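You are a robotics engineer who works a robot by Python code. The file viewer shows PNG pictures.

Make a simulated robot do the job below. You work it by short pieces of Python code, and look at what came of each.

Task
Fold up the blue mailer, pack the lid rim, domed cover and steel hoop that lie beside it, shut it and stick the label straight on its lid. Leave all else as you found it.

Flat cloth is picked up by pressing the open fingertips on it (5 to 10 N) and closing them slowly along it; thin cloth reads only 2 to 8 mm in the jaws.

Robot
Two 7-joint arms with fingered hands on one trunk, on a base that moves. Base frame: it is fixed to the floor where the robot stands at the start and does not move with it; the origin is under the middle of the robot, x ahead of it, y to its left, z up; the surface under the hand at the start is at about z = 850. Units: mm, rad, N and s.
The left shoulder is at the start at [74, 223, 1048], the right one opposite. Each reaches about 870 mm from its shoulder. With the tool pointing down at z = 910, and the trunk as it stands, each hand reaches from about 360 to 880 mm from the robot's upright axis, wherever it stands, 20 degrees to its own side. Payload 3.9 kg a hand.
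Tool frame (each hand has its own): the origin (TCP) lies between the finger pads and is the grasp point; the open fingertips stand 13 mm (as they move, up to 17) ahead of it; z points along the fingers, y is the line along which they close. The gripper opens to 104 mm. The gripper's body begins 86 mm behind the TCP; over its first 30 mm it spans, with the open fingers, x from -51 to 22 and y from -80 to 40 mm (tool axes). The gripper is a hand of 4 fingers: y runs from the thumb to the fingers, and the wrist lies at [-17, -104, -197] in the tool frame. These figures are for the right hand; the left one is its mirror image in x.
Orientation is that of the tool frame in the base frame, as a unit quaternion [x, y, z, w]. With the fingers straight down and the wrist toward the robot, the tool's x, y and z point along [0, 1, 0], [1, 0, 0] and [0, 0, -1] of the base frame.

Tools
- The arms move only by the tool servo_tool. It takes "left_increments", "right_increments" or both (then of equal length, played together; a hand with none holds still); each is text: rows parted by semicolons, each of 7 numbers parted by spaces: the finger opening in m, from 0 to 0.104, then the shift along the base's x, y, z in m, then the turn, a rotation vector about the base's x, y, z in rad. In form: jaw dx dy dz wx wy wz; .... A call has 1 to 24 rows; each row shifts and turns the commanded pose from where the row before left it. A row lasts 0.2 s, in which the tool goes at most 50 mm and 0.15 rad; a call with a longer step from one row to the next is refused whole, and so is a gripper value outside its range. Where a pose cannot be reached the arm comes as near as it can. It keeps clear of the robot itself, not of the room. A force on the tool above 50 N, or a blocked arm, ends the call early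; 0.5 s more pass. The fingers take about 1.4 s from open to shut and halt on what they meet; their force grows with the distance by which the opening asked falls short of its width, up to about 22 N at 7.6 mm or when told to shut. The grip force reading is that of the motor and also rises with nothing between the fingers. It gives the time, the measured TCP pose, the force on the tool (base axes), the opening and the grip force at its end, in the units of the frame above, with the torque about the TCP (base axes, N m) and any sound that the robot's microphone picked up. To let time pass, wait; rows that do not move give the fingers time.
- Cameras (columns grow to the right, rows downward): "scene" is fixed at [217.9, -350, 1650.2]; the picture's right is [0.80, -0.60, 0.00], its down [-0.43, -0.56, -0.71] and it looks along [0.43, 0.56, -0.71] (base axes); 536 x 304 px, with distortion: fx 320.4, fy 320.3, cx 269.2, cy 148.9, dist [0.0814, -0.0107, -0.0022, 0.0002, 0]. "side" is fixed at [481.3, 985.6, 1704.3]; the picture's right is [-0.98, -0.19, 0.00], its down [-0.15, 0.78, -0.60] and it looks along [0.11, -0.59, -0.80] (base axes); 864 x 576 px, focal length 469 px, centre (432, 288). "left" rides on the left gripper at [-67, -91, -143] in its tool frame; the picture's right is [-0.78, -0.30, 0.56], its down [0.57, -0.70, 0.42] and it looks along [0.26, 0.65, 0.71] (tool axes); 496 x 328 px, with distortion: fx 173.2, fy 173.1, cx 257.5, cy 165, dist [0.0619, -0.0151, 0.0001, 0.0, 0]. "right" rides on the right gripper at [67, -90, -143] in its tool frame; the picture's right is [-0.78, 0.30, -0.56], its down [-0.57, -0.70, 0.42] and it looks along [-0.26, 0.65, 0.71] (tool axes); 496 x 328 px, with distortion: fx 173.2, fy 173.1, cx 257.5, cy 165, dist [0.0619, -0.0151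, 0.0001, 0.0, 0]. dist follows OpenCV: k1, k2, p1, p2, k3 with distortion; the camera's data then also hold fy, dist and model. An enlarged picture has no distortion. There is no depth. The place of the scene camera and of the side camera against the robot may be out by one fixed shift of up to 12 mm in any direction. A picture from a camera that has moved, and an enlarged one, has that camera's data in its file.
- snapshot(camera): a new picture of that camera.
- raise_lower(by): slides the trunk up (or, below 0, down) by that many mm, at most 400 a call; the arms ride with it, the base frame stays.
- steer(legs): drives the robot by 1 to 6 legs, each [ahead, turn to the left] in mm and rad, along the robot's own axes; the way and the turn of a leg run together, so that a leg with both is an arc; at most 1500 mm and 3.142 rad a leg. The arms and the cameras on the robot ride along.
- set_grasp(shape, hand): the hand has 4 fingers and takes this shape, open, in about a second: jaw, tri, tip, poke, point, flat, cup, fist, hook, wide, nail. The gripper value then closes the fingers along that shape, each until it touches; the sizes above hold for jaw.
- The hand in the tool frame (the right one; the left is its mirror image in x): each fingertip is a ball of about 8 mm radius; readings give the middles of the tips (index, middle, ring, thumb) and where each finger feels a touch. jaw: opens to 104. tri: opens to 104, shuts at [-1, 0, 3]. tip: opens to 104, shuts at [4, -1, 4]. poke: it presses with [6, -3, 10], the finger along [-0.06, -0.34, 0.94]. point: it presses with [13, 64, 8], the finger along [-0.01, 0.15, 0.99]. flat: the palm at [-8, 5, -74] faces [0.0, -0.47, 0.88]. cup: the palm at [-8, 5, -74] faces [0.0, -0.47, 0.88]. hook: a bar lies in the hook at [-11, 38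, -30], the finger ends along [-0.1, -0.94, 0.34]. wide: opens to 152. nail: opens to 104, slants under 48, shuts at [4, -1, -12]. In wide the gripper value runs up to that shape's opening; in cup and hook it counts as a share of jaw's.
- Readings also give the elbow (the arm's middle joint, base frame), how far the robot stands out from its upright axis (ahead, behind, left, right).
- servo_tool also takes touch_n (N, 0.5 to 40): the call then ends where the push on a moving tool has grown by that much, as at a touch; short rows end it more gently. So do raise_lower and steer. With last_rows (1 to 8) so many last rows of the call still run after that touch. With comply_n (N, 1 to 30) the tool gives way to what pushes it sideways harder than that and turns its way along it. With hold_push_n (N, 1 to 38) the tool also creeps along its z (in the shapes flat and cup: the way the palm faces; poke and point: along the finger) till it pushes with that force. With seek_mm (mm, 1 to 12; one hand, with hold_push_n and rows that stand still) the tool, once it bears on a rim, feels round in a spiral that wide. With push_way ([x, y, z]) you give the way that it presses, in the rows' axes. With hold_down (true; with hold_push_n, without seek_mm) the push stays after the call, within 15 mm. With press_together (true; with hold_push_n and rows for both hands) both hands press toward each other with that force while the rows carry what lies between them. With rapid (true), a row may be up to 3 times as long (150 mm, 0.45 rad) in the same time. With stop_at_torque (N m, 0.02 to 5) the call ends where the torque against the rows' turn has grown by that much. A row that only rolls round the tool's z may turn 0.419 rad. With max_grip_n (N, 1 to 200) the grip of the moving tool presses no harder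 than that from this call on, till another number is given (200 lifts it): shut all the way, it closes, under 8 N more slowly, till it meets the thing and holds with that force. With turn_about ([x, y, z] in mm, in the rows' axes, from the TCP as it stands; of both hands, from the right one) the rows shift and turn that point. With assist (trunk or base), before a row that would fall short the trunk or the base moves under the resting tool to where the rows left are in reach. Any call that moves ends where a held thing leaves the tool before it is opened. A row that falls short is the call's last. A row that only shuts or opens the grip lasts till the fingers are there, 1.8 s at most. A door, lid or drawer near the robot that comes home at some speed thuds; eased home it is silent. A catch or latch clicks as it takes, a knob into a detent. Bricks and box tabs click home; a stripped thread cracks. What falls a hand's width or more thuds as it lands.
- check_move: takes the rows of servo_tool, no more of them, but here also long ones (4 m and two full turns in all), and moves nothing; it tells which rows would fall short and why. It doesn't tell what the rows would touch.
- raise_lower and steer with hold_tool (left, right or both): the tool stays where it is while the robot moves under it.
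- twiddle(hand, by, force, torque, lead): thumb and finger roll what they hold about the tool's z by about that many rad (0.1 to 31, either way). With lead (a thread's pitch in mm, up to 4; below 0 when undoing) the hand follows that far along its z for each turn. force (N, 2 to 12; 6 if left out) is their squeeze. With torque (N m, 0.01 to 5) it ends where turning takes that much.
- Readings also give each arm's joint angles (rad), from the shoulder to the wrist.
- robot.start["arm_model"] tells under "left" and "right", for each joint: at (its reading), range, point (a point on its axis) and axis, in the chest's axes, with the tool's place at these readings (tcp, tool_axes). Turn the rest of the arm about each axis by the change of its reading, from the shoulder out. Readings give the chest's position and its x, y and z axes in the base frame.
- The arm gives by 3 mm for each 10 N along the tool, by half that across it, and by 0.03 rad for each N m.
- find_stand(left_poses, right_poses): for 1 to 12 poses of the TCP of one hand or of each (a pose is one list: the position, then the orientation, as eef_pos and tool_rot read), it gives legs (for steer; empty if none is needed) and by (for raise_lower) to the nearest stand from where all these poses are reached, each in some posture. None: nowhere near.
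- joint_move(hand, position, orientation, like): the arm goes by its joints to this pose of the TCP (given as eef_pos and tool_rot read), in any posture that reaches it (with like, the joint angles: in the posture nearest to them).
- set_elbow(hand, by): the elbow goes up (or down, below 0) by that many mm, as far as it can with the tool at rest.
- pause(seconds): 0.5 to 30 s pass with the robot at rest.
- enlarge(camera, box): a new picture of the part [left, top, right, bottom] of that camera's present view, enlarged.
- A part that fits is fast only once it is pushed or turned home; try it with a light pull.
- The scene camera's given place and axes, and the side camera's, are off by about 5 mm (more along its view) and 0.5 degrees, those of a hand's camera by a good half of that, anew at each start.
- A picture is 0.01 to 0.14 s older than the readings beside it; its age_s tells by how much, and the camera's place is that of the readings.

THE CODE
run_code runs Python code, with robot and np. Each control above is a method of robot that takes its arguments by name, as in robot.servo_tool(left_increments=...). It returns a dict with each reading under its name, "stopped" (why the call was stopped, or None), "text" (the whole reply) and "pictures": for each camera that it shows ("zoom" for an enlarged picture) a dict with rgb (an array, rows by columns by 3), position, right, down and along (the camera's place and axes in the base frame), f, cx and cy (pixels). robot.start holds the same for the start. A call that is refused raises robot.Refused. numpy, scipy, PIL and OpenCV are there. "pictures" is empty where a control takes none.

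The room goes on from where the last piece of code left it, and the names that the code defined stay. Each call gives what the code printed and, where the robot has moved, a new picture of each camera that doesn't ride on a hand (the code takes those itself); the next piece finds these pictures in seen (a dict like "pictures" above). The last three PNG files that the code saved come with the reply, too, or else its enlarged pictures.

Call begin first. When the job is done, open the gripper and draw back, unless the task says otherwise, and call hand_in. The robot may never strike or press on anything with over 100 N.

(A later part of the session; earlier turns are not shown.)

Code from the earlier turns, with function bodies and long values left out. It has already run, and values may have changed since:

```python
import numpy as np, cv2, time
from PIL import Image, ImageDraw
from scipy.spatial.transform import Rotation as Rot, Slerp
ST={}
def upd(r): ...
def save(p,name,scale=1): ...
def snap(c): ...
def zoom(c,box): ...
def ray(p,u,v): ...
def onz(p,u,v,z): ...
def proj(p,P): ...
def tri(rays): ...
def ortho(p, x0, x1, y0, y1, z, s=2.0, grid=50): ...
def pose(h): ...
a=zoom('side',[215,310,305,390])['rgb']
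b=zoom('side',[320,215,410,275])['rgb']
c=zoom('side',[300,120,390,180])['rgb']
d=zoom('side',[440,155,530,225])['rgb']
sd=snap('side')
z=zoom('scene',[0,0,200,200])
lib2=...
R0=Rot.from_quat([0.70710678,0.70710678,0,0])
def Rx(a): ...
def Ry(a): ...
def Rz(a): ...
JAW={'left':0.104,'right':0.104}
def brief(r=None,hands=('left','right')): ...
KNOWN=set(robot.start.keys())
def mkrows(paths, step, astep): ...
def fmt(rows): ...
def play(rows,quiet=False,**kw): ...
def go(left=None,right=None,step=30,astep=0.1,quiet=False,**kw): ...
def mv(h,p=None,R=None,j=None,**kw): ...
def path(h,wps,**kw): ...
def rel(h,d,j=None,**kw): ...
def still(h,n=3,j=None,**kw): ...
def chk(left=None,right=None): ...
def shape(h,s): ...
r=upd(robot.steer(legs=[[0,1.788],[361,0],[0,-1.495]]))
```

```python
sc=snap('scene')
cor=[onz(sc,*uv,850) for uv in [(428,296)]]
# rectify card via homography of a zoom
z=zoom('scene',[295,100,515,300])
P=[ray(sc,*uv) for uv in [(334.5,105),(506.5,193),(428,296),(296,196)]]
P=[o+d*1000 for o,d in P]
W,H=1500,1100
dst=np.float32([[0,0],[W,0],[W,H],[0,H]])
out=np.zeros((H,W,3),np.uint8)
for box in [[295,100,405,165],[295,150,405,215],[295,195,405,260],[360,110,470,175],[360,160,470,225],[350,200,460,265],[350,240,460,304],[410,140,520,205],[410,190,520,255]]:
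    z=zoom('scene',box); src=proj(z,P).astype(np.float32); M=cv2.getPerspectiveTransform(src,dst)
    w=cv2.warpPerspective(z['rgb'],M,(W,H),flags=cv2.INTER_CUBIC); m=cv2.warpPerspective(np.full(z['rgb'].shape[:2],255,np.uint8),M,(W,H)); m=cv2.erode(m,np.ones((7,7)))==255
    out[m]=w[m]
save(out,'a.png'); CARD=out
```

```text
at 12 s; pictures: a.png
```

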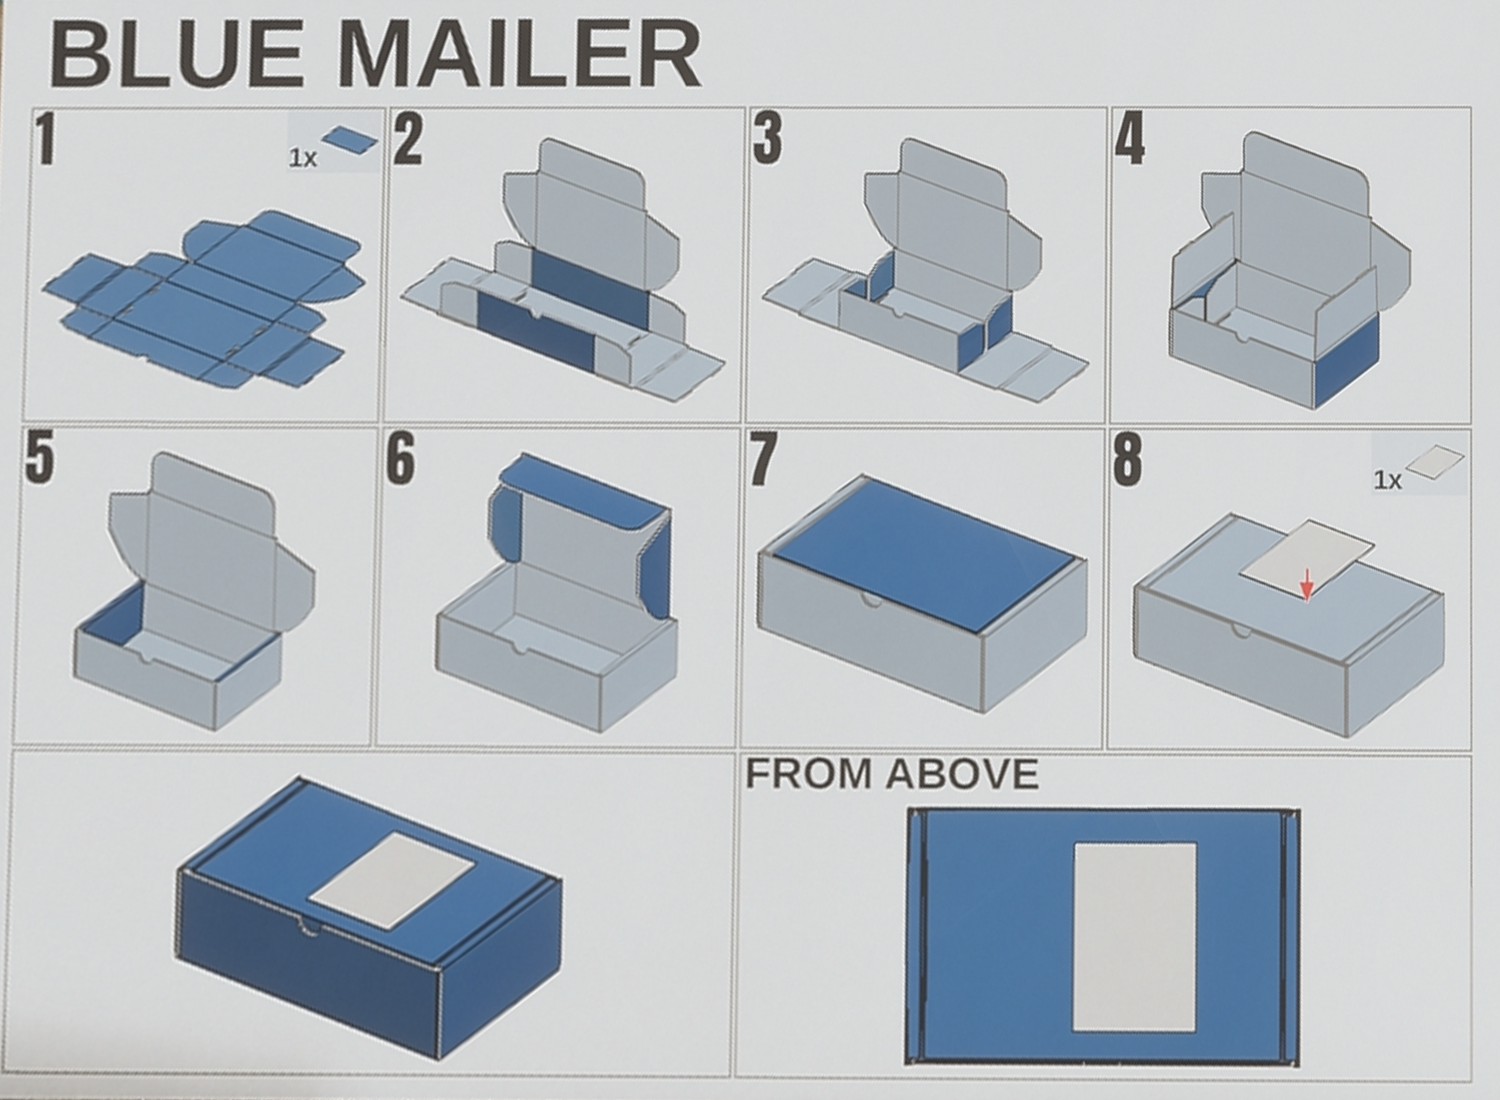

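```python
def zoom_at(c,P,k=3.0,base=None):
    base=base or snap(c)
    H,W=base['rgb'].shape[:2]; u,v=proj(base,P)[0]
    w,h=W/k,H/k
    u=np.clip(u,w/2,W-w/2); v=np.clip(v,h/2,H-h/2)
    z=zoom(c,[u-w/2,v-h/2,u+w/2,v+h/2]); return z
CAL=[]
HD=17.0
def grab(h,targets,k=2.5):
    b=snap(h); p,R=pose(h)
    for T in targets:
        u,v=proj(b,T)[0]
        if -20<u<516 and -20<v<348:
            z=zoom_at(h,T,k,b); CAL.append((h,z,p,R))
    return b
TG=[(450,420,850),(420,650,850),(650,480,850),(620,700,850),(520,280,850),(760,620,850)]
ims=[]
poses=[((480,400,1120),Rz(HD)*R0),((520,380,1080),Rz(HD+35)*Ry(25)*R0),((450,330,1060),Rz(HD+60)*R0),((560,470,1100),Rz(HD+10)*Rx(25)*Ry(20)*R0),((450,300,1130),Rz(HD+20)*Rx(20)*R0)]
for p,R in poses:
    print(chk(right=(p,R))[:300])
    mv('right',p,R); robot.pause(seconds=0.5); upd(robot.pause(seconds=0.5))
    ims.append(grab('right',TG)['rgb'])
save(np.vstack([np.hstack(ims[:3]),np.hstack(ims[3:]+[ims[0]*0])]),'a.png')
print(len(CAL))
```

```text
every row is in reach
right fingertips at the last pose, as now bent (base frame): [[534.0, 429.0, 1118.0], [542.0, 407.0, 1117.0], [549.0, 384.0, 1121.0], [424.0, 383.0, 1120.0]]
  * right joints allow a turn about the tool's z of : [2.443, -3.665]
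  right pos [ 480.5  399.3 1122.1] F [0.5, 0.1, 0.4] T [0.02, -0.05, 0.02] w 103.7 gf 0.1
every row is in reach
right fingertips at the last pose, as now bent (base frame): [[542.0, 427.0, 1051.0], [560.0, 414.0, 1050.0], [580.0, 400.0, 1054.0], [486.0, 336.0, 1103.0]]
  * right joints allow a turn about the tool's z of : [2.443, -1.396]
  right pos [ 519.4  378.5 1078.7] F [-0.6, 0.4, -0.4] T [-0.02, 0.0, -0.01] w 103.7 gf 0.0
every row is in reach
right fingertips at the last pose, as now bent (base frame): [[452.0, 390.0, 1057.0], [475.0, 386.0, 1057.0], [498.0, 381.0, 1061.0], [437.0, 272.0, 1059.0]]
  * right joints allow a turn about the tool's z of : [2.793, -2.967]
  right pos [ 450.4  332.2 1058. ] F [0.7, 0.5, -0.1] T [0.03, -0.02, 0.04] w 103.7 gf 0.1
every row is in reach
right fingertips at the last pose, as now bent (base frame): [[599.0, 512.0, 1087.0], [609.0, 494.0, 1076.0], [620.0, 474.0, 1069.0], [513.0, 435.0, 1120.0]]
  * right joints allow a turn about the tool's z of : [1.571, -1.222]
  right pos [ 559.6  469.5 1102.8] F [-1.2, 0.8, 0.3] T [-0.02, -0.02, 0.03] w 103.7 gf 0.1
every row is in reach
right fingertips at the last pose, as now bent (base frame): [[489.0, 345.0, 1131.0], [503.0, 328.0, 1123.0], [517.0, 309.0, 1118.0], [401.0, 264.0, 1129.0]]
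  * right joints allow a turn about the tool's z of : [2.967, -2.269]
  right pos [ 448.8  301.2 1129.3] F [-0.7, -0.3, -1.0] T [0.0, -0.03, 0.01] w 103.7 gf 0.0
30
at 27 s; pictures: scene, side, a.png
```

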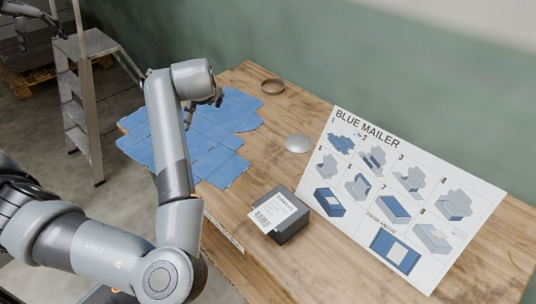

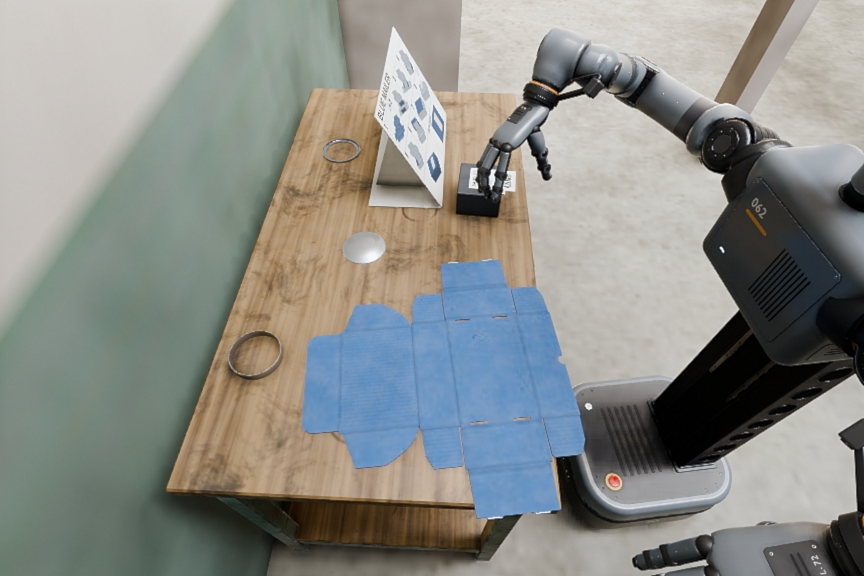

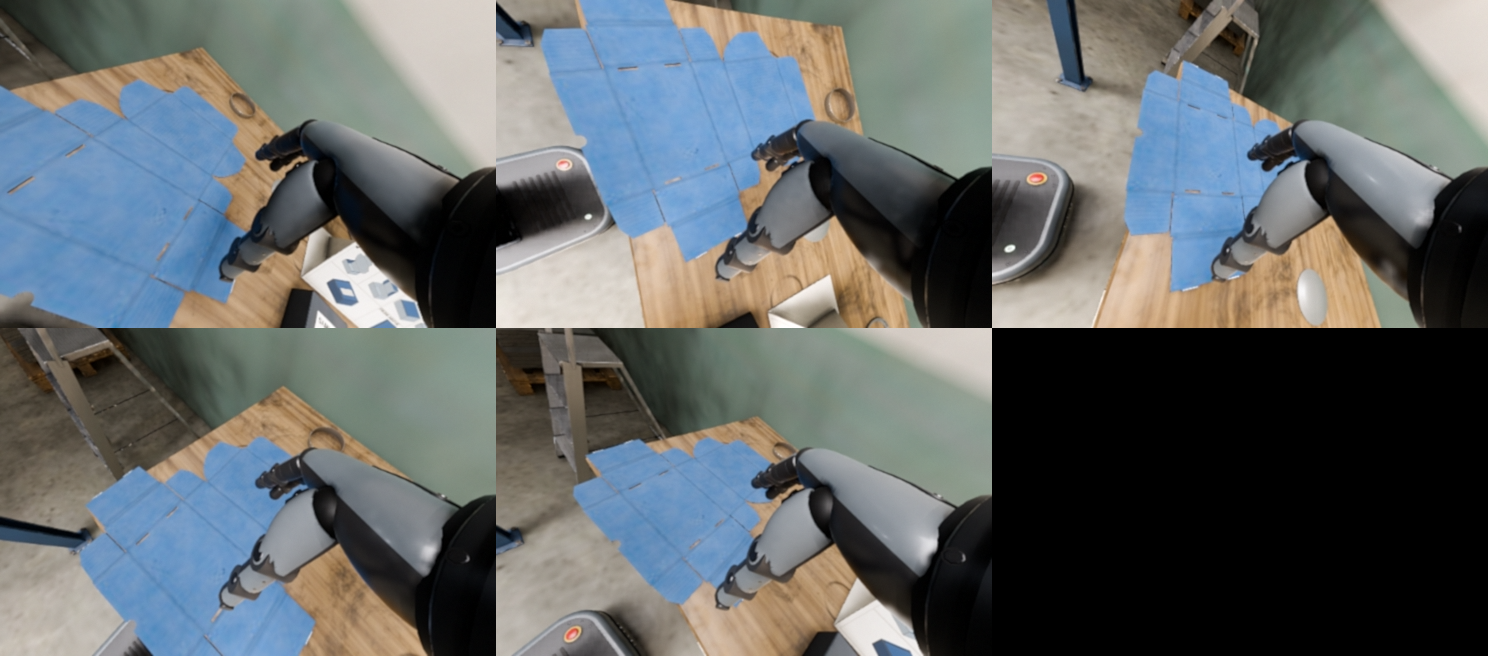

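```python
b=snap('right'); print('post',onz(b,10,212,0))
mv('right',(420,150,1130),Rz(HD+10)*R0)
ims=[]
def mir(p,R):
    # mirror about the robot's mid plane
    c=np.array([-80.3,360.1,0]); n=Rz(HD).apply([0,1,0]); M=np.eye(3)-2*np.outer(n,n)
    return c+M@(np.array(p,float)-c), Rot.from_matrix(M@R.as_matrix()@np.diag([-1,1,1]))
for p,R in poses:
    p,R=mir(p,R)
    t=chk(left=(p,R)); print(t[:60])
    if not t.startswith('every'): continue
    mv('left',p,R,quiet=True); upd(robot.pause(seconds=0.6))
    ims.append(grab('left',TG)['rgb'])
while len(ims)<6: ims.append(ims[0]*0)
save(np.vstack([np.hstack(ims[:3]),np.hstack(ims[3:])]),'a.png')
mv('left',(300,800,1130),Rz(HD-10)*R0)
print(len(CAL))
```

```text
post [-261.6 1227.3    0. ]
  * right joints allow a turn about the tool's z of : [2.618, -2.094]
  right pos [ 421.   149.5 1130.6] F [0.3, 0.7, -0.4] T [-0.02, 0.0, 0.02] w 103.7 gf 0.1
every row is in reach
left fingertips at the last pose, as n
every row is in reach
left fingertips at the last pose, as n
every row is in reach
left fingertips at the last pose, as n
every row is in reach
left fingertips at the last pose, as n
every row is in reach
left fingertips at the last pose, as n
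  * left joints allow a turn about the tool's z of : [2.094, -2.618]
  left pos [ 300.9  802.5 1129.7] F [-0.3, 0.2, 0.5] T [0.01, 0.01, -0.02] w 103.6 gf 0.0
59
at 44 s; pictures: scene, side, a.png
```

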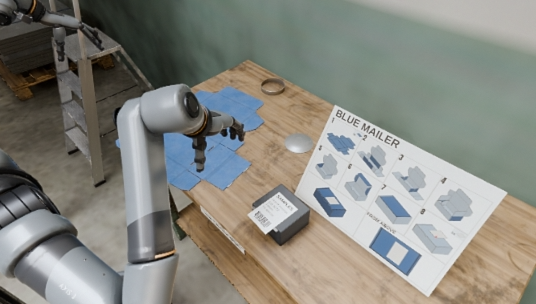

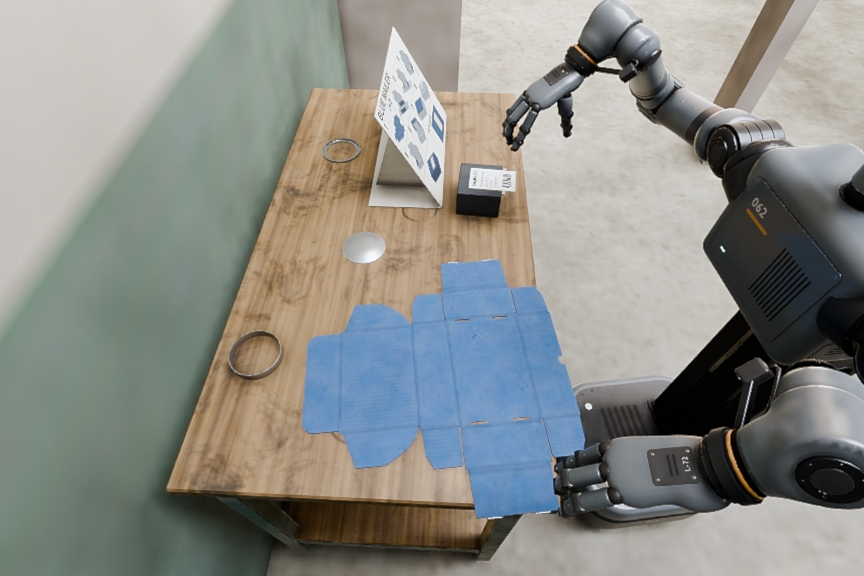

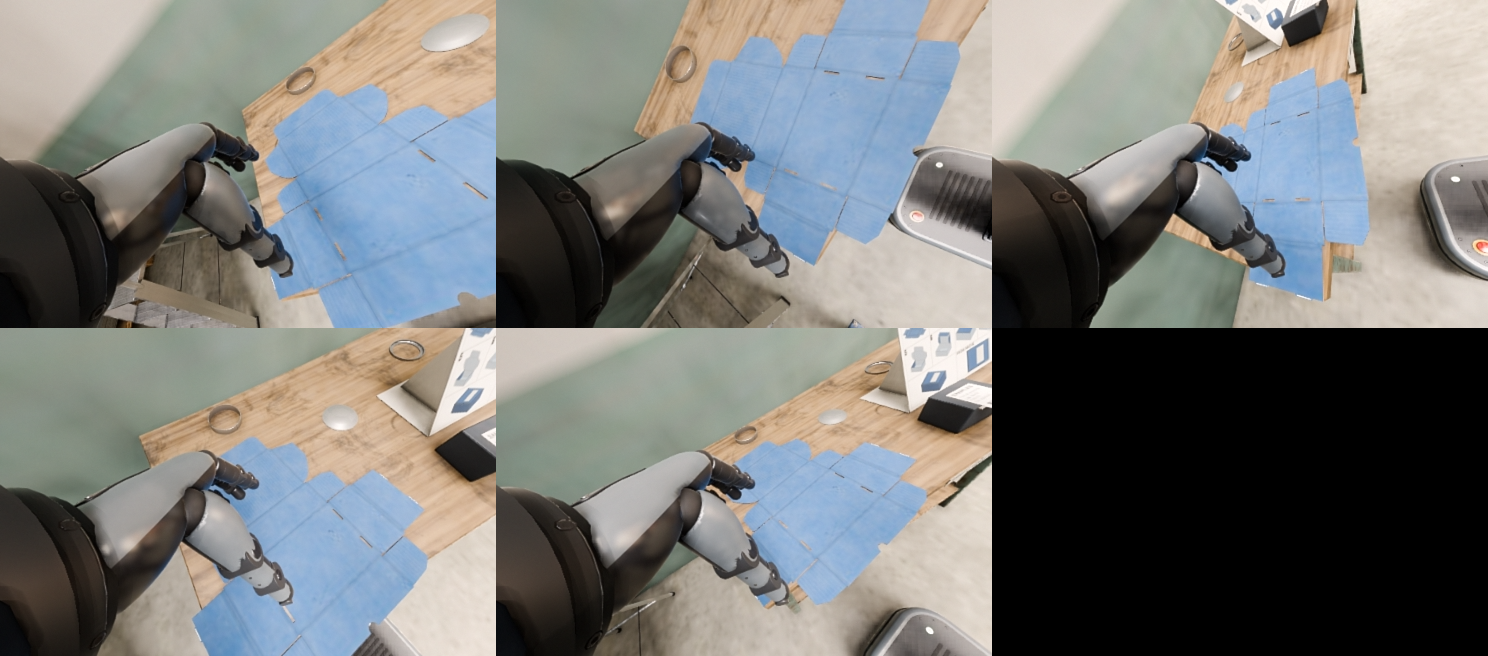

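```python
from scipy.optimize import least_squares
for T in TG+[(800,300,850),(900,600,850),(950,0,850),(900,750,850)]:
    CAL.append(('side',zoom_at('side',T,3.5),None,None)); CAL.append(('scene',zoom_at('scene',T,3.0),None,None))
REF=zoom('side',[160,130,620,540])
X0,X1,Y0,Y1=250,1100,-100,880
def og(p,z=852):
    im=ortho(p,X0,X1,Y0,Y1,z,s=1.0,grid=0).astype(np.float32)
    valid=ortho({**p,'rgb':np.full_like(p['rgb'],255)},X0,X1,Y0,Y1,z,s=1.0,grid=0)[...,0]>250
    g=np.log(im+8); g=np.stack([g.mean(2)*2,g[...,2]-g[...,0]],2)
    g=cv2.GaussianBlur(g,(0,0),1.0)-cv2.GaussianBlur(g,(0,0),8)
    return g.astype(np.float32),valid
gr,vr=og(REF)
kp=cv2.goodFeaturesToTrack(gr[...,0]+gr[...,1],400,0.003,18,blockSize=9,mask=cv2.erode(vr.astype(np.uint8),np.ones((61,61))))[:,0].astype(int)
# keep points on the table / blank only
tab=np.array([onz(sd,u,v,850)[:2] for u,v in [(166,488),(558,505),(517,91),(314,89)]],np.float32)
keep=[]
for c,r_ in kp:
    P=(X1-r_,Y1-c)
    ok=cv2.pointPolygonTest(tab,(float(P[0]),float(P[1])),True)>22
    for o,rad in [((930,590),95),((790,260),80),((960,-95),90)]:
        if np.hypot(P[0]-o[0],P[1]-o[1])<rad: ok=False
    if P[1]<150 and P[0]<900: ok=False
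    if ok and 45<r_<gr.shape[0]-45 and 45<c<gr.shape[1]-45: keep.append((c,r_))
print(len(keep))
OBS=[]
w=18; s=24
for i,(h,z,p,R) in enumerate(CAL):
    g,v=og(z)
    for k,(c,r_) in enumerate(keep):
        if not v[r_-w-s:r_+w+s+1,c-w-s:c+w+s+1].all(): continue
        m=cv2.matchTemplate(g[r_-w-s:r_+w+s+1,c-w-s:c+w+s+1],gr[r_-w:r_+w+1,c-w:c+w+1],cv2.TM_CCOEFF_NORMED)
        _,mx,_,(a,b)=cv2.minMaxLoc(m)
        if mx<0.75 or not(0<a<2*s and 0<b<2*s): continue
        m2=m.copy(); m2[max(0,b-4):b+5,max(0,a-4):a+5]=-1
        if m2.max()>mx-0.06: continue
        da=0.5*(m[b,a-1]-m[b,a+1])/(m[b,a-1]-2*mx+m[b,a+1]); db=0.5*(m[b-1,a]-m[b+1,a])/(m[b-1,a]-2*mx+m[b+1,a])
        P=np.array([X1-(r_+b-s+db),Y1-(c+a-s+da),852.])
        o=np.array(z['position']); d=(P-o)/np.linalg.norm(P-o)
        OBS.append((i,k,o,d))
from collections import Counter
print(Counter(CAL[o[0]][0] for o in OBS))
cams=['left','right','side','scene']
oi=np.array([o[0] for o in OBS]); ok_=np.array([o[1] for o in OBS]); OO=np.array([o[2] for o in OBS]); DD=np.array([o[3] for o in OBS])
ci=np.array([cams.index(CAL[i][0]) for i in oi]); RT=np.array([CAL[i][3].as_matrix() if CAL[i][3] is not None else np.eye(3) for i in oi])
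isblue=np.array([ (lambda q:q[2]>q[0])(ortho(REF,X1-r_-3,X1-r_+3,Y1-c-3,Y1-c+3,852,1,0).reshape(-1,3).mean(0)) for c,r_ in keep])
def res(x):
    t=x[:12].reshape(4,3); w_=x[12:24].reshape(4,3)
    o=OO+np.einsum('nij,nj->ni',RT,t[ci]); ww=np.einsum('nij,nj->ni',RT,w_[ci]/1000)
    d=Rot.from_rotvec(ww).apply(DD)
    zz=x[24]+2.5*isblue[ok_]
    P=o+d*((zz-o[:,2])/d[:,2])[:,None]
    M=np.zeros((len(keep),2)); n=np.zeros(len(keep)); np.add.at(M,ok_,P[:,:2]); np.add.at(n,ok_,1)
    e=P[:,:2]-(M/np.maximum(n,1)[:,None])[ok_]
    return np.concatenate([e.ravel()/2,t[:2].ravel()/3,t[2:].ravel()/10,w_[:2].ravel()/5,w_[2:].ravel()/9])
x=np.zeros(25); x[24]=850
sol=least_squares(res,x,loss='soft_l1',f_scale=0.5); x=sol.x
print(x[:12].reshape(4,3),x[12:24].reshape(4,3),x[24])
e=res(x)[:2*len(OBS)].reshape(-1,2)*2
for c in range(4): print(cams[c],np.median(np.linalg.norm(e[ci==c],axis=1)))
```

```text
106
Counter({'left': 498, 'right': 234, 'side': 207, 'scene': 48})
[[-0.1 -1.3 -1.9]
 [-2.4  3.9  1.6]
 [ 8.4 -0.3  5.8]
 [-8.1  8.3 -1.4]] [[ 3.7  2.9  1.7]
 [-0.1 -2.4  2.5]
 [ 5.1  7.  -6.4]
 [ 9.   3.9  7.6]] 850.7138189031688
left 0.7840368203240515
right 1.5547401537992738
side 0.3472345309848692
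scene 0.28681945380459645
at 44 s; pictures: 183_zoom.png, 185_zoom.png, 186_zoom.png
```

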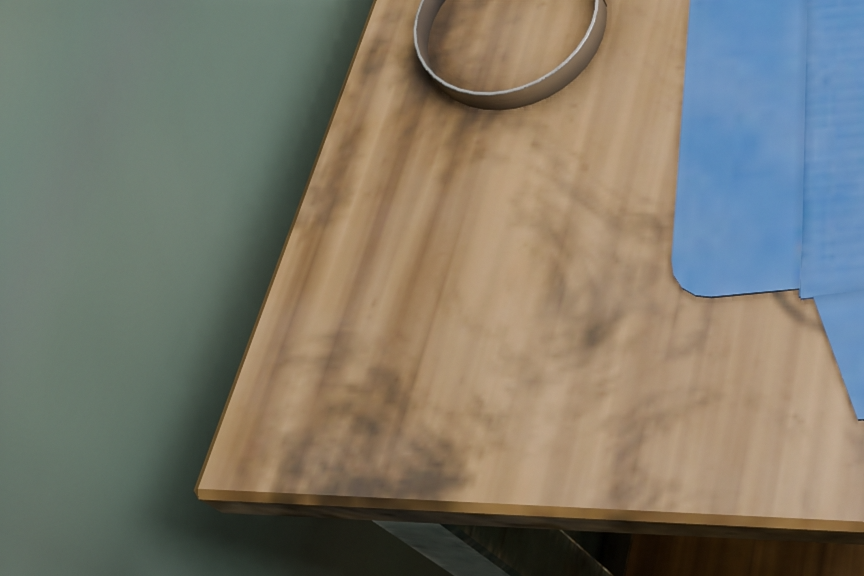

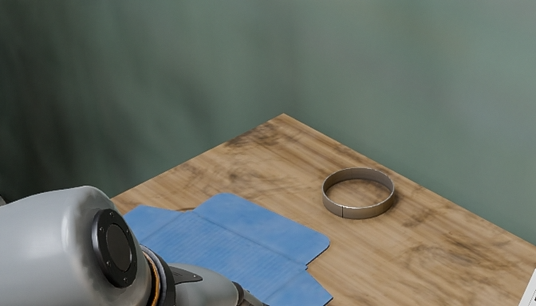

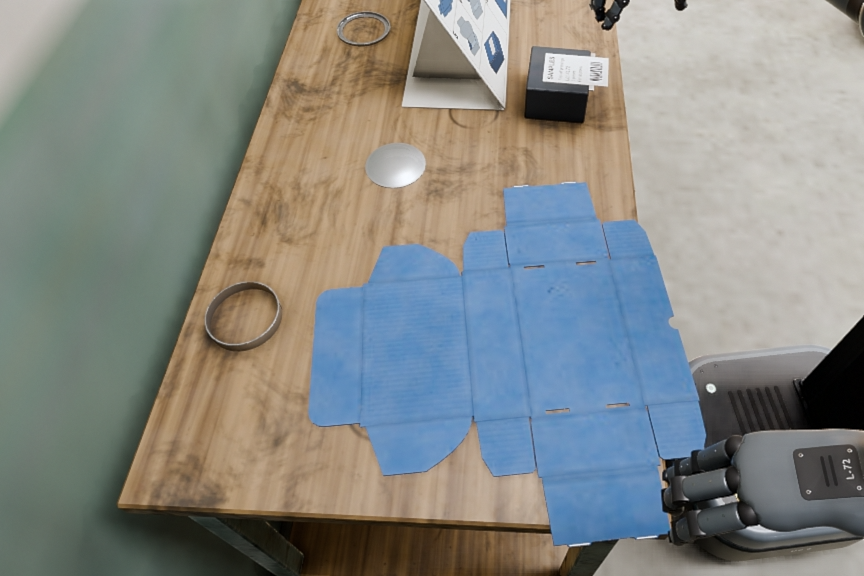

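```python
CALX=x.copy(); np.save('calx.npy',CALX)
lib3=r'''
CAMS=['left','right','side','scene']
def fix(p,c):
    i=CAMS.index(c); t=CALX[:12].reshape(4,3)[i]; w=CALX[12:24].reshape(4,3)[i]/1000
    if i<2:
        R=pose(c)[1]; t=R.apply(t); w=R.apply(w)
    Q=Rot.from_rotvec(w); q=dict(p); q['position']=np.array(p['position'])+t
    for k in('right','down','along'): q[k]=Q.apply(np.array(p[k]))
    q['cam']=c
    return q
def snap(c): return fix(robot.snapshot(camera=c)['pictures'][c],c)
def zoom(c,box): return fix(robot.enlarge(camera=c,box=[int(b) for b in box])['pictures']['zoom'],c)
def zoom_at(c,P,k=3.0,base=None):
    base=base or snap(c)
    H,W=base['rgb'].shape[:2]; u,v=proj(base,P)[0]
    w,h=W/k,H/k
    u=np.clip(u,w/2,W-w/2); v=np.clip(v,h/2,H-h/2)
    return zoom(c,[u-w/2,v-h/2,u+w/2,v+h/2])
ZT=850.7
BOX={'c':np.array([458,515,ZT]),'yaw':16.8}
def B(u,v=None,w=None):
    a=np.array([u,v,w],float) if v is not None else np.array(u,float)
    return BOX['c']+Rz(BOX['yaw']).apply(a)
def toB(P): return Rz(-BOX['yaw']).apply(np.array(P,float)-BOX['c'])
def BR(R=None): return Rz(BOX['yaw'])*(R if R is not None else Rot.identity())*R0
def orthoB(p,u0,u1,v0,v1,w=2.5,s=2.0,grid=50):
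    q=dict(p); q['position']=toB(p['position'])
    for k in('right','down','along'): q[k]=Rz(-BOX['yaw']).apply(np.array(p[k]))
    return ortho(q,u0,u1,v0,v1,w,s,grid)
'''
open('lib3.py','w').write(lib3); exec(lib3)
mv('left',(230,880,1130),Rz(HD-10)*R0)
S0=zoom('side',[280,240,600,540])
a=zoom_at('side',B(0,120,0),3.0); b=zoom_at('side',B(0,-120,0),3.5); c=zoom_at('side',B(230,0,0),2.6)
save(orthoB(a,-170,180,-20,310,s=3,grid=20),'a.png'); save(orthoB(b,-170,180,-310,20,s=3,grid=20),'b.png'); save(orthoB(c,130,390,-200,200,s=3,grid=20),'c.png')
```

```text
* left joints allow a turn about the tool's z of : [1.745, -2.793]
  left pos [ 232.6  877.6 1128.7] F [-0.5, -0.5, 0.7] T [0.01, 0.01, -0.02] w 103.6 gf 0.1
at 45 s; pictures: scene, side, a.png, b.png, c.png
```

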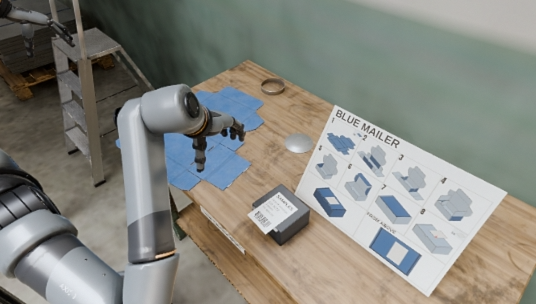

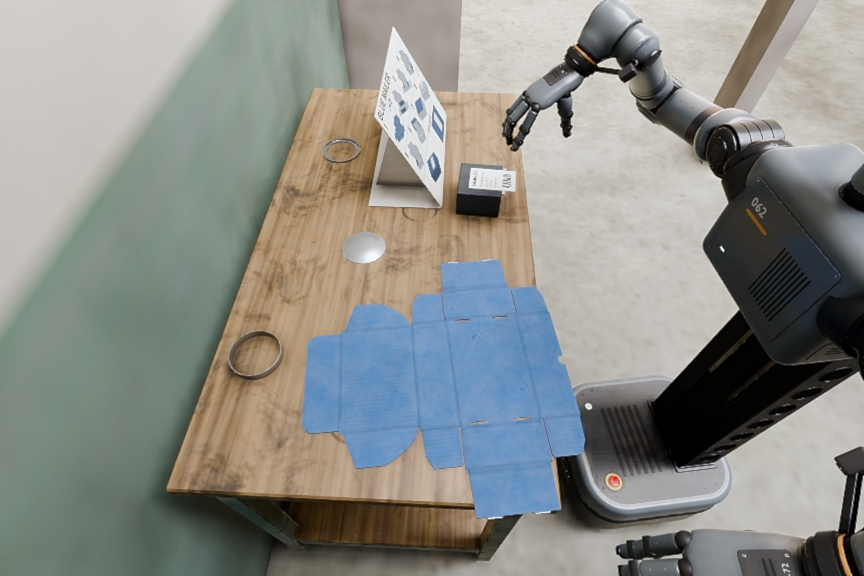

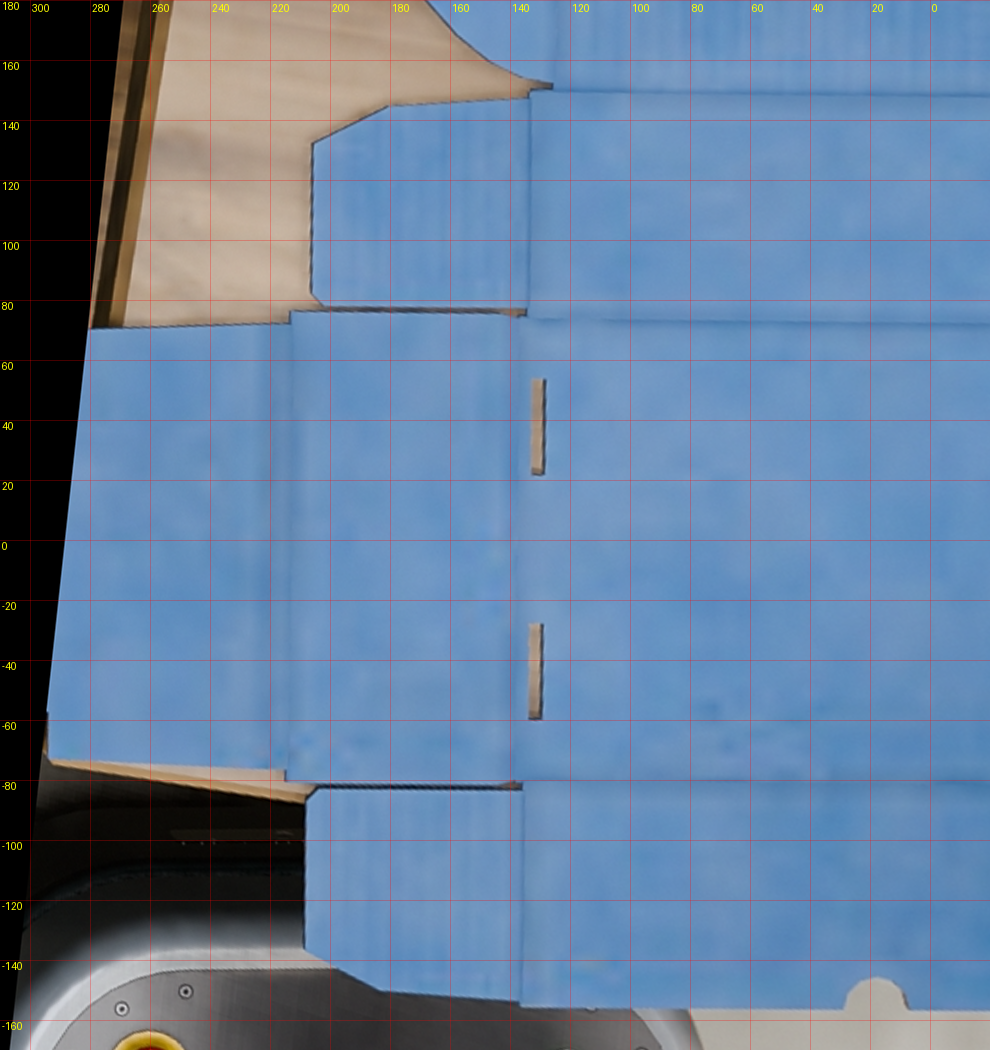

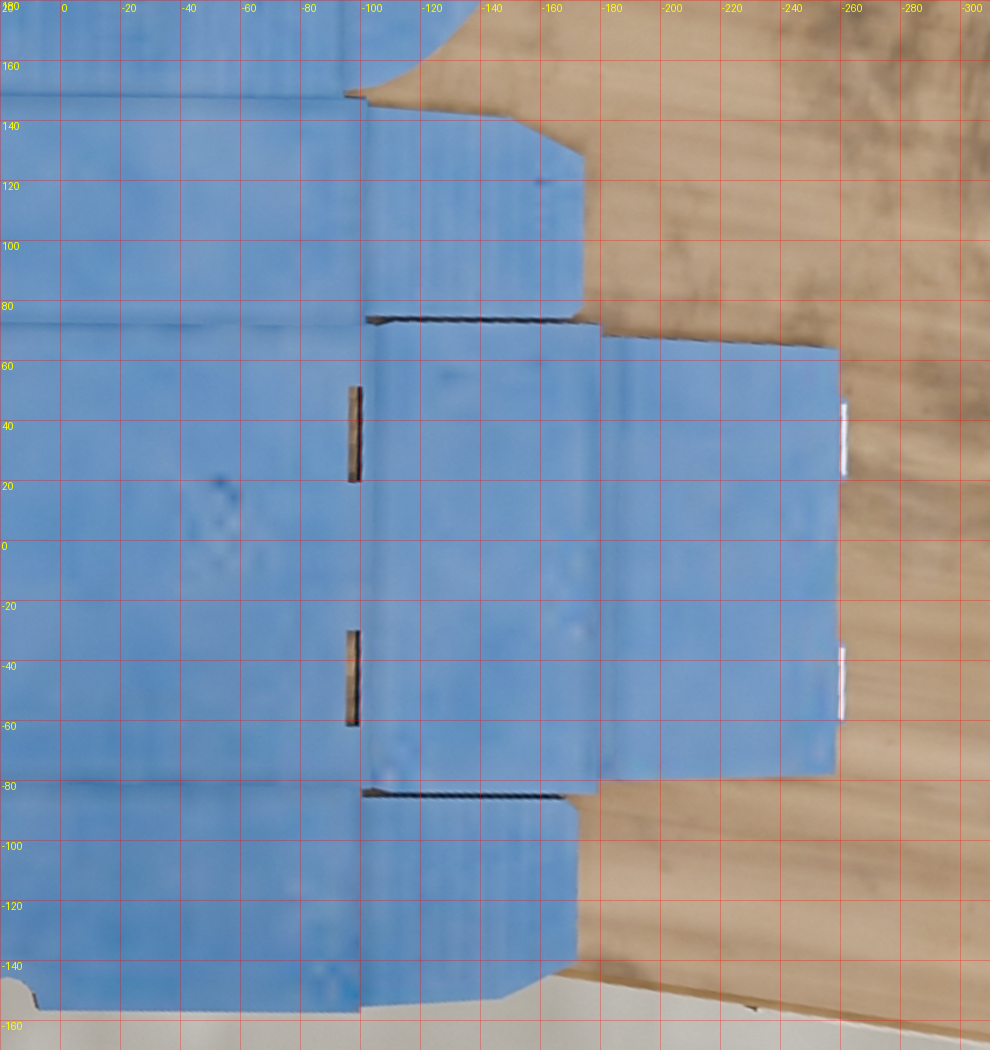

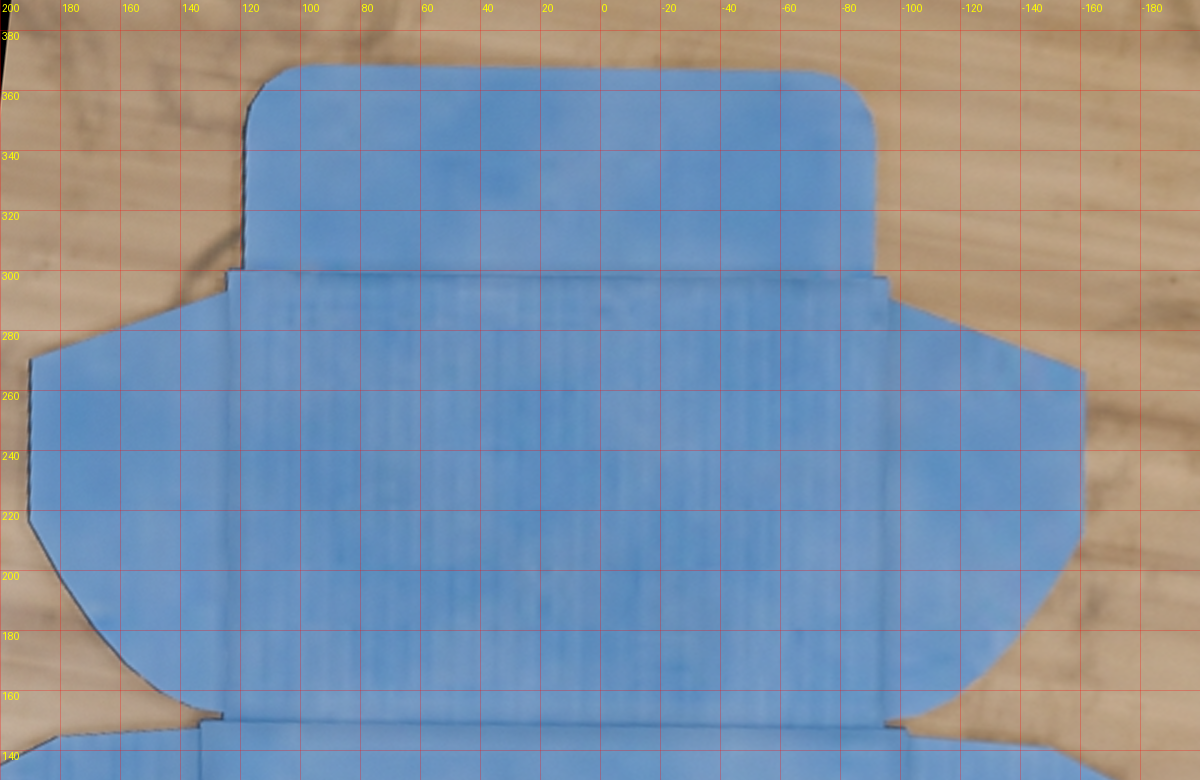

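```python
BOX['c']=B(-3.7,16.7,0); BOX['yaw']=16.2; print(BOX)
BOX0={'c':BOX['c'].copy(),'yaw':16.2}
def orthoT(p,h,plane='yz',off=0,rng=(-140,140,-190,40),s=1.6,grid=20):
    P,R=pose(h)
    a=np.arange(rng[0],rng[1],1/s); b=np.arange(rng[2],rng[3],1/s); A,Bq=np.meshgrid(a,b)
    T=np.stack([np.full(A.size,off),A.ravel(),Bq.ravel()],1) if plane=='yz' else np.stack([A.ravel(),np.full(A.size,off),Bq.ravel()],1)
    uv=proj(p,P+R.apply(T)).astype(np.float32)
    im=cv2.remap(p['rgb'],uv[:,0].reshape(A.shape),uv[:,1].reshape(A.shape),cv2.INTER_CUBIC)
    im=Image.fromarray(im); d=ImageDraw.Draw(im,'RGBA')
    for x_ in range(int(np.ceil(rng[0]/grid)*grid),rng[1],grid): d.line([((x_-rng[0])*s,0),((x_-rng[0])*s,im.height)],fill=(255,0,0,60 if x_ else 160)); d.text(((x_-rng[0])*s+1,0),str(x_),fill=(255,255,0,255))
    for x_ in range(int(np.ceil(rng[2]/grid)*grid),rng[3],grid): d.line([(0,(x_-rng[2])*s),(im.width,(x_-rng[2])*s)],fill=(255,0,0,60 if x_ else 160)); d.text((0,(x_-rng[2])*s),str(x_),fill=(255,255,0,255))
    for t in ST[h+'_fingertips']:
        u=((t[1] if plane=='yz' else t[0])-rng[0])*s; v=(t[2]-rng[2])*s; d.ellipse([u-2,v-2,u+2,v+2],fill=(0,255,0,255))
    return np.array(im)
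p=np.array([480,440,1080.]); dirc=snap('side')['position']-(p+[0,-40,50]); a=np.degrees(np.arctan2(dirc[2],dirc[1])); print(a)
R=Rx(a)*R0
print(chk(right=(p,R)))
```

```text
{'c': array([449.6, 529.9, 850.7]), 'yaw': 16.2}
44.743725206141555
every row is in reach
right fingertips at the last pose, as now bent (base frame): [[538.0, 450.0, 1087.0], [539.0, 434.0, 1070.0], [539.0, 414.0, 1056.0], [419.0, 439.0, 1080.0]]
at 45 s; pictures: scene, side
```

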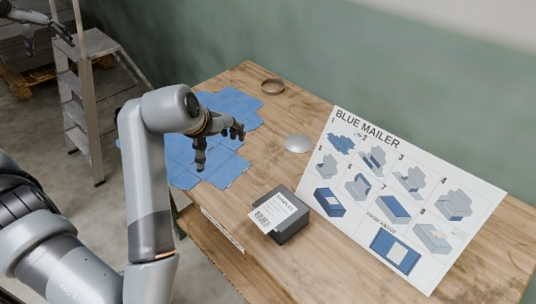

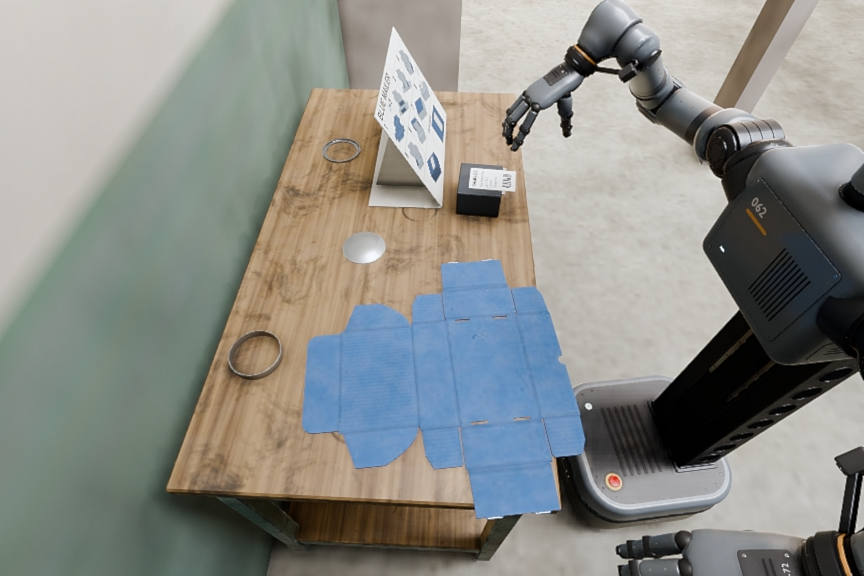

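```python
mv('right',p,R)
HS={}
def prof(name):
    upd(robot.pause(seconds=0.5)); P,Rr=pose('right')
    z=zoom_at('side',P+Rr.apply([0,0,-70]),3.6); im=orthoT(z,'right',off=5); 
    im=Image.fromarray(im); ImageDraw.Draw(im).text((330,20),name,fill=(255,255,255)); HS[name]=(np.array(im),z,ST['right_fingertips'],P,Rr)
    print(name,ST['right_fingertips'],ST['right_grip_width'])
def grip(h,j,**kw):
    r=upd(robot.servo_tool(**{h+'_increments':fmt([[j,0,0,0,0,0,0]])},**kw)); JAW[h]=j; return r
for sh,js in [('jaw',[.104,.05,0]),('nail',[.104,.045,0.02,0]),('tip',[.05,0]),('poke',[None,0]),('point',[None,0]),('flat',[None,0.05,0]),('wide',[None]),('hook',[None,0]),('cup',[None]),('fist',[None]),('tri',[0.05,0])]:
    shape('right',sh)
    for j in js:
        if j is not None: grip('right',j)
        prof(sh+str(j))
shape('right','jaw')
ks=list(HS)
def sheet(ims,nc):
    ims=list(ims)
    while len(ims)%nc: ims.append(ims[0]*0)
    return np.vstack([np.hstack(ims[i:i+nc]) for i in range(0,len(ims),nc)])
save(sheet([HS[k][0] for k in ks[:9]],3),'a.png'); save(sheet([HS[k][0] for k in ks[9:17]],3),'b.png'); save(sheet([HS[k][0] for k in ks[17:]],3),'c.png')
```

```text
* right joints allow a turn about the tool's z of : [1.396, -0.873]
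  right pos [ 478.6  438.9 1079.8] F [0.6, -0.6, 0.2] T [0.0, 0.0, -0.02] w 103.7 gf 0.1
jaw0.104 [[12.5, 59.9, 3.2], [-10.7, 60.0, 3.6], [-35.2, 60.4, -0.2], [0.1, -59.9, 0.4]] 103.7
jaw0.05 [[10.0, 32.4, 4.1], [-10.9, 32.7, 3.8], [-31.6, 32.7, -0.3], [-1.5, -33.5, 2.4]] 50.1
jaw0 [[6.5, 3.7, 4.2], [-10.6, 3.9, 2.8], [-30.2, 4.0, 1.5], [-0.8, -2.6, 1.6]] 0.0
nail0.104 [[11.4, 53.8, 4.0], [-11.3, -2.8, -46.2], [-30.5, -7.3, -53.6], [-0.4, -59.8, 0.8]] 95.3
nail0.045 [[10.2, 30.2, -11.5], [-11.3, -4.3, -45.8], [-30.5, -7.3, -53.6], [0.3, -31.4, -12.9]] 45.4
nail0.02 [[9.0, 17.1, -12.1], [-11.3, -4.3, -45.8], [-30.1, -7.0, -53.8], [0.4, -18.9, -13.2]] 21.6
nail0 [[6.8, 0.7, -12.5], [-10.9, -3.7, -50.2], [-30.3, -7.0, -58.8], [-2.4, -4.7, -15.1]] 0.0
tip0.05 [[10.2, 30.5, 4.4], [-10.7, -4.5, -45.3], [-30.4, -6.7, -53.7], [-0.1, -34.3, 2.9]] 49.0
tip0 [[5.9, -2.7, 2.2], [-10.8, -4.7, -51.5], [-30.2, -6.2, -59.4], [-4.4, -1.4, 1.4]] 0.0
pokeNone [[5.4, -10.3, -0.9], [-10.8, -3.8, -44.6], [-29.9, -7.1, -53.2], [16.4, -1.1, -35.4]] 0.0
poke0 [[6.7, -0.1, 3.5], [-10.8, -3.8, -44.6], [-29.8, -7.2, -54.3], [8.6, -3.9, -40.1]] 0.0
pointNone [[11.9, 58.5, 2.4], [-11.2, -8.1, -55.9], [-29.7, -10.2, -61.2], [18.7, 29.5, -26.5]] 0.0
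point0 [[11.9, 58.5, 2.4], [-11.2, -8.1, -55.9], [-29.7, -10.2, -61.2], [18.0, 30.3, -26.7]] 0.0
flatNone [[17.2, 95.6, -23.6], [-11.0, 105.5, -18.8], [-38.6, 96.7, -24.3], [40.7, 56.1, -46.7]] 0.0
flat0.05 [[15.5, 94.9, -24.4], [-11.0, 105.5, -18.8], [-38.6, 96.7, -24.3], [40.7, 56.1, -46.7]] 96.3
flat0 [[15.5, 94.9, -24.4], [-11.0, 105.5, -18.8], [-38.6, 96.7, -24.3], [40.7, 56.1, -46.7]] 96.3
wideNone [[14.9, 83.1, -15.2], [-11.0, 83.6, -12.5], [-37.5, 84.1, -16.7], [0.0, -84.4, -13.9]] 150.8
hookNone [[9.9, 34.2, -16.5], [-11.6, 38.2, -10.5], [-32.7, 31.9, -14.9], [49.4, 47.8, -41.5]] 39.9
hook0 [[9.3, 3.2, -53.2], [-10.8, 3.2, -51.9], [-30.3, -0.1, -54.1], [40.4, 52.3, -43.2]] 0.9
cupNone [[16.9, 97.8, -27.5], [-11.2, 108.5, -23.0], [-37.8, 99.8, -28.5], [53.9, 39.8, -34.2]] 58.6
fistNone [[6.8, -13.4, -45.6], [-10.2, -6.9, -55.9], [-30.2, -10.3, -61.0], [23.3, 34.1, -31.8]] 0.0
tri0.05 [[10.1, 31.4, 4.0], [-10.8, 32.4, 3.4], [-30.5, -6.3, -53.3], [0.0, -33.1, 3.5]] 49.4
tri0 [[6.4, 5.0, 3.6], [-10.7, 1.0, 3.0], [-30.0, -6.7, -60.7], [-0.5, -3.0, 1.4]] 0.1
at 109 s; pictures: scene, side, a.png, b.png, c.png
```

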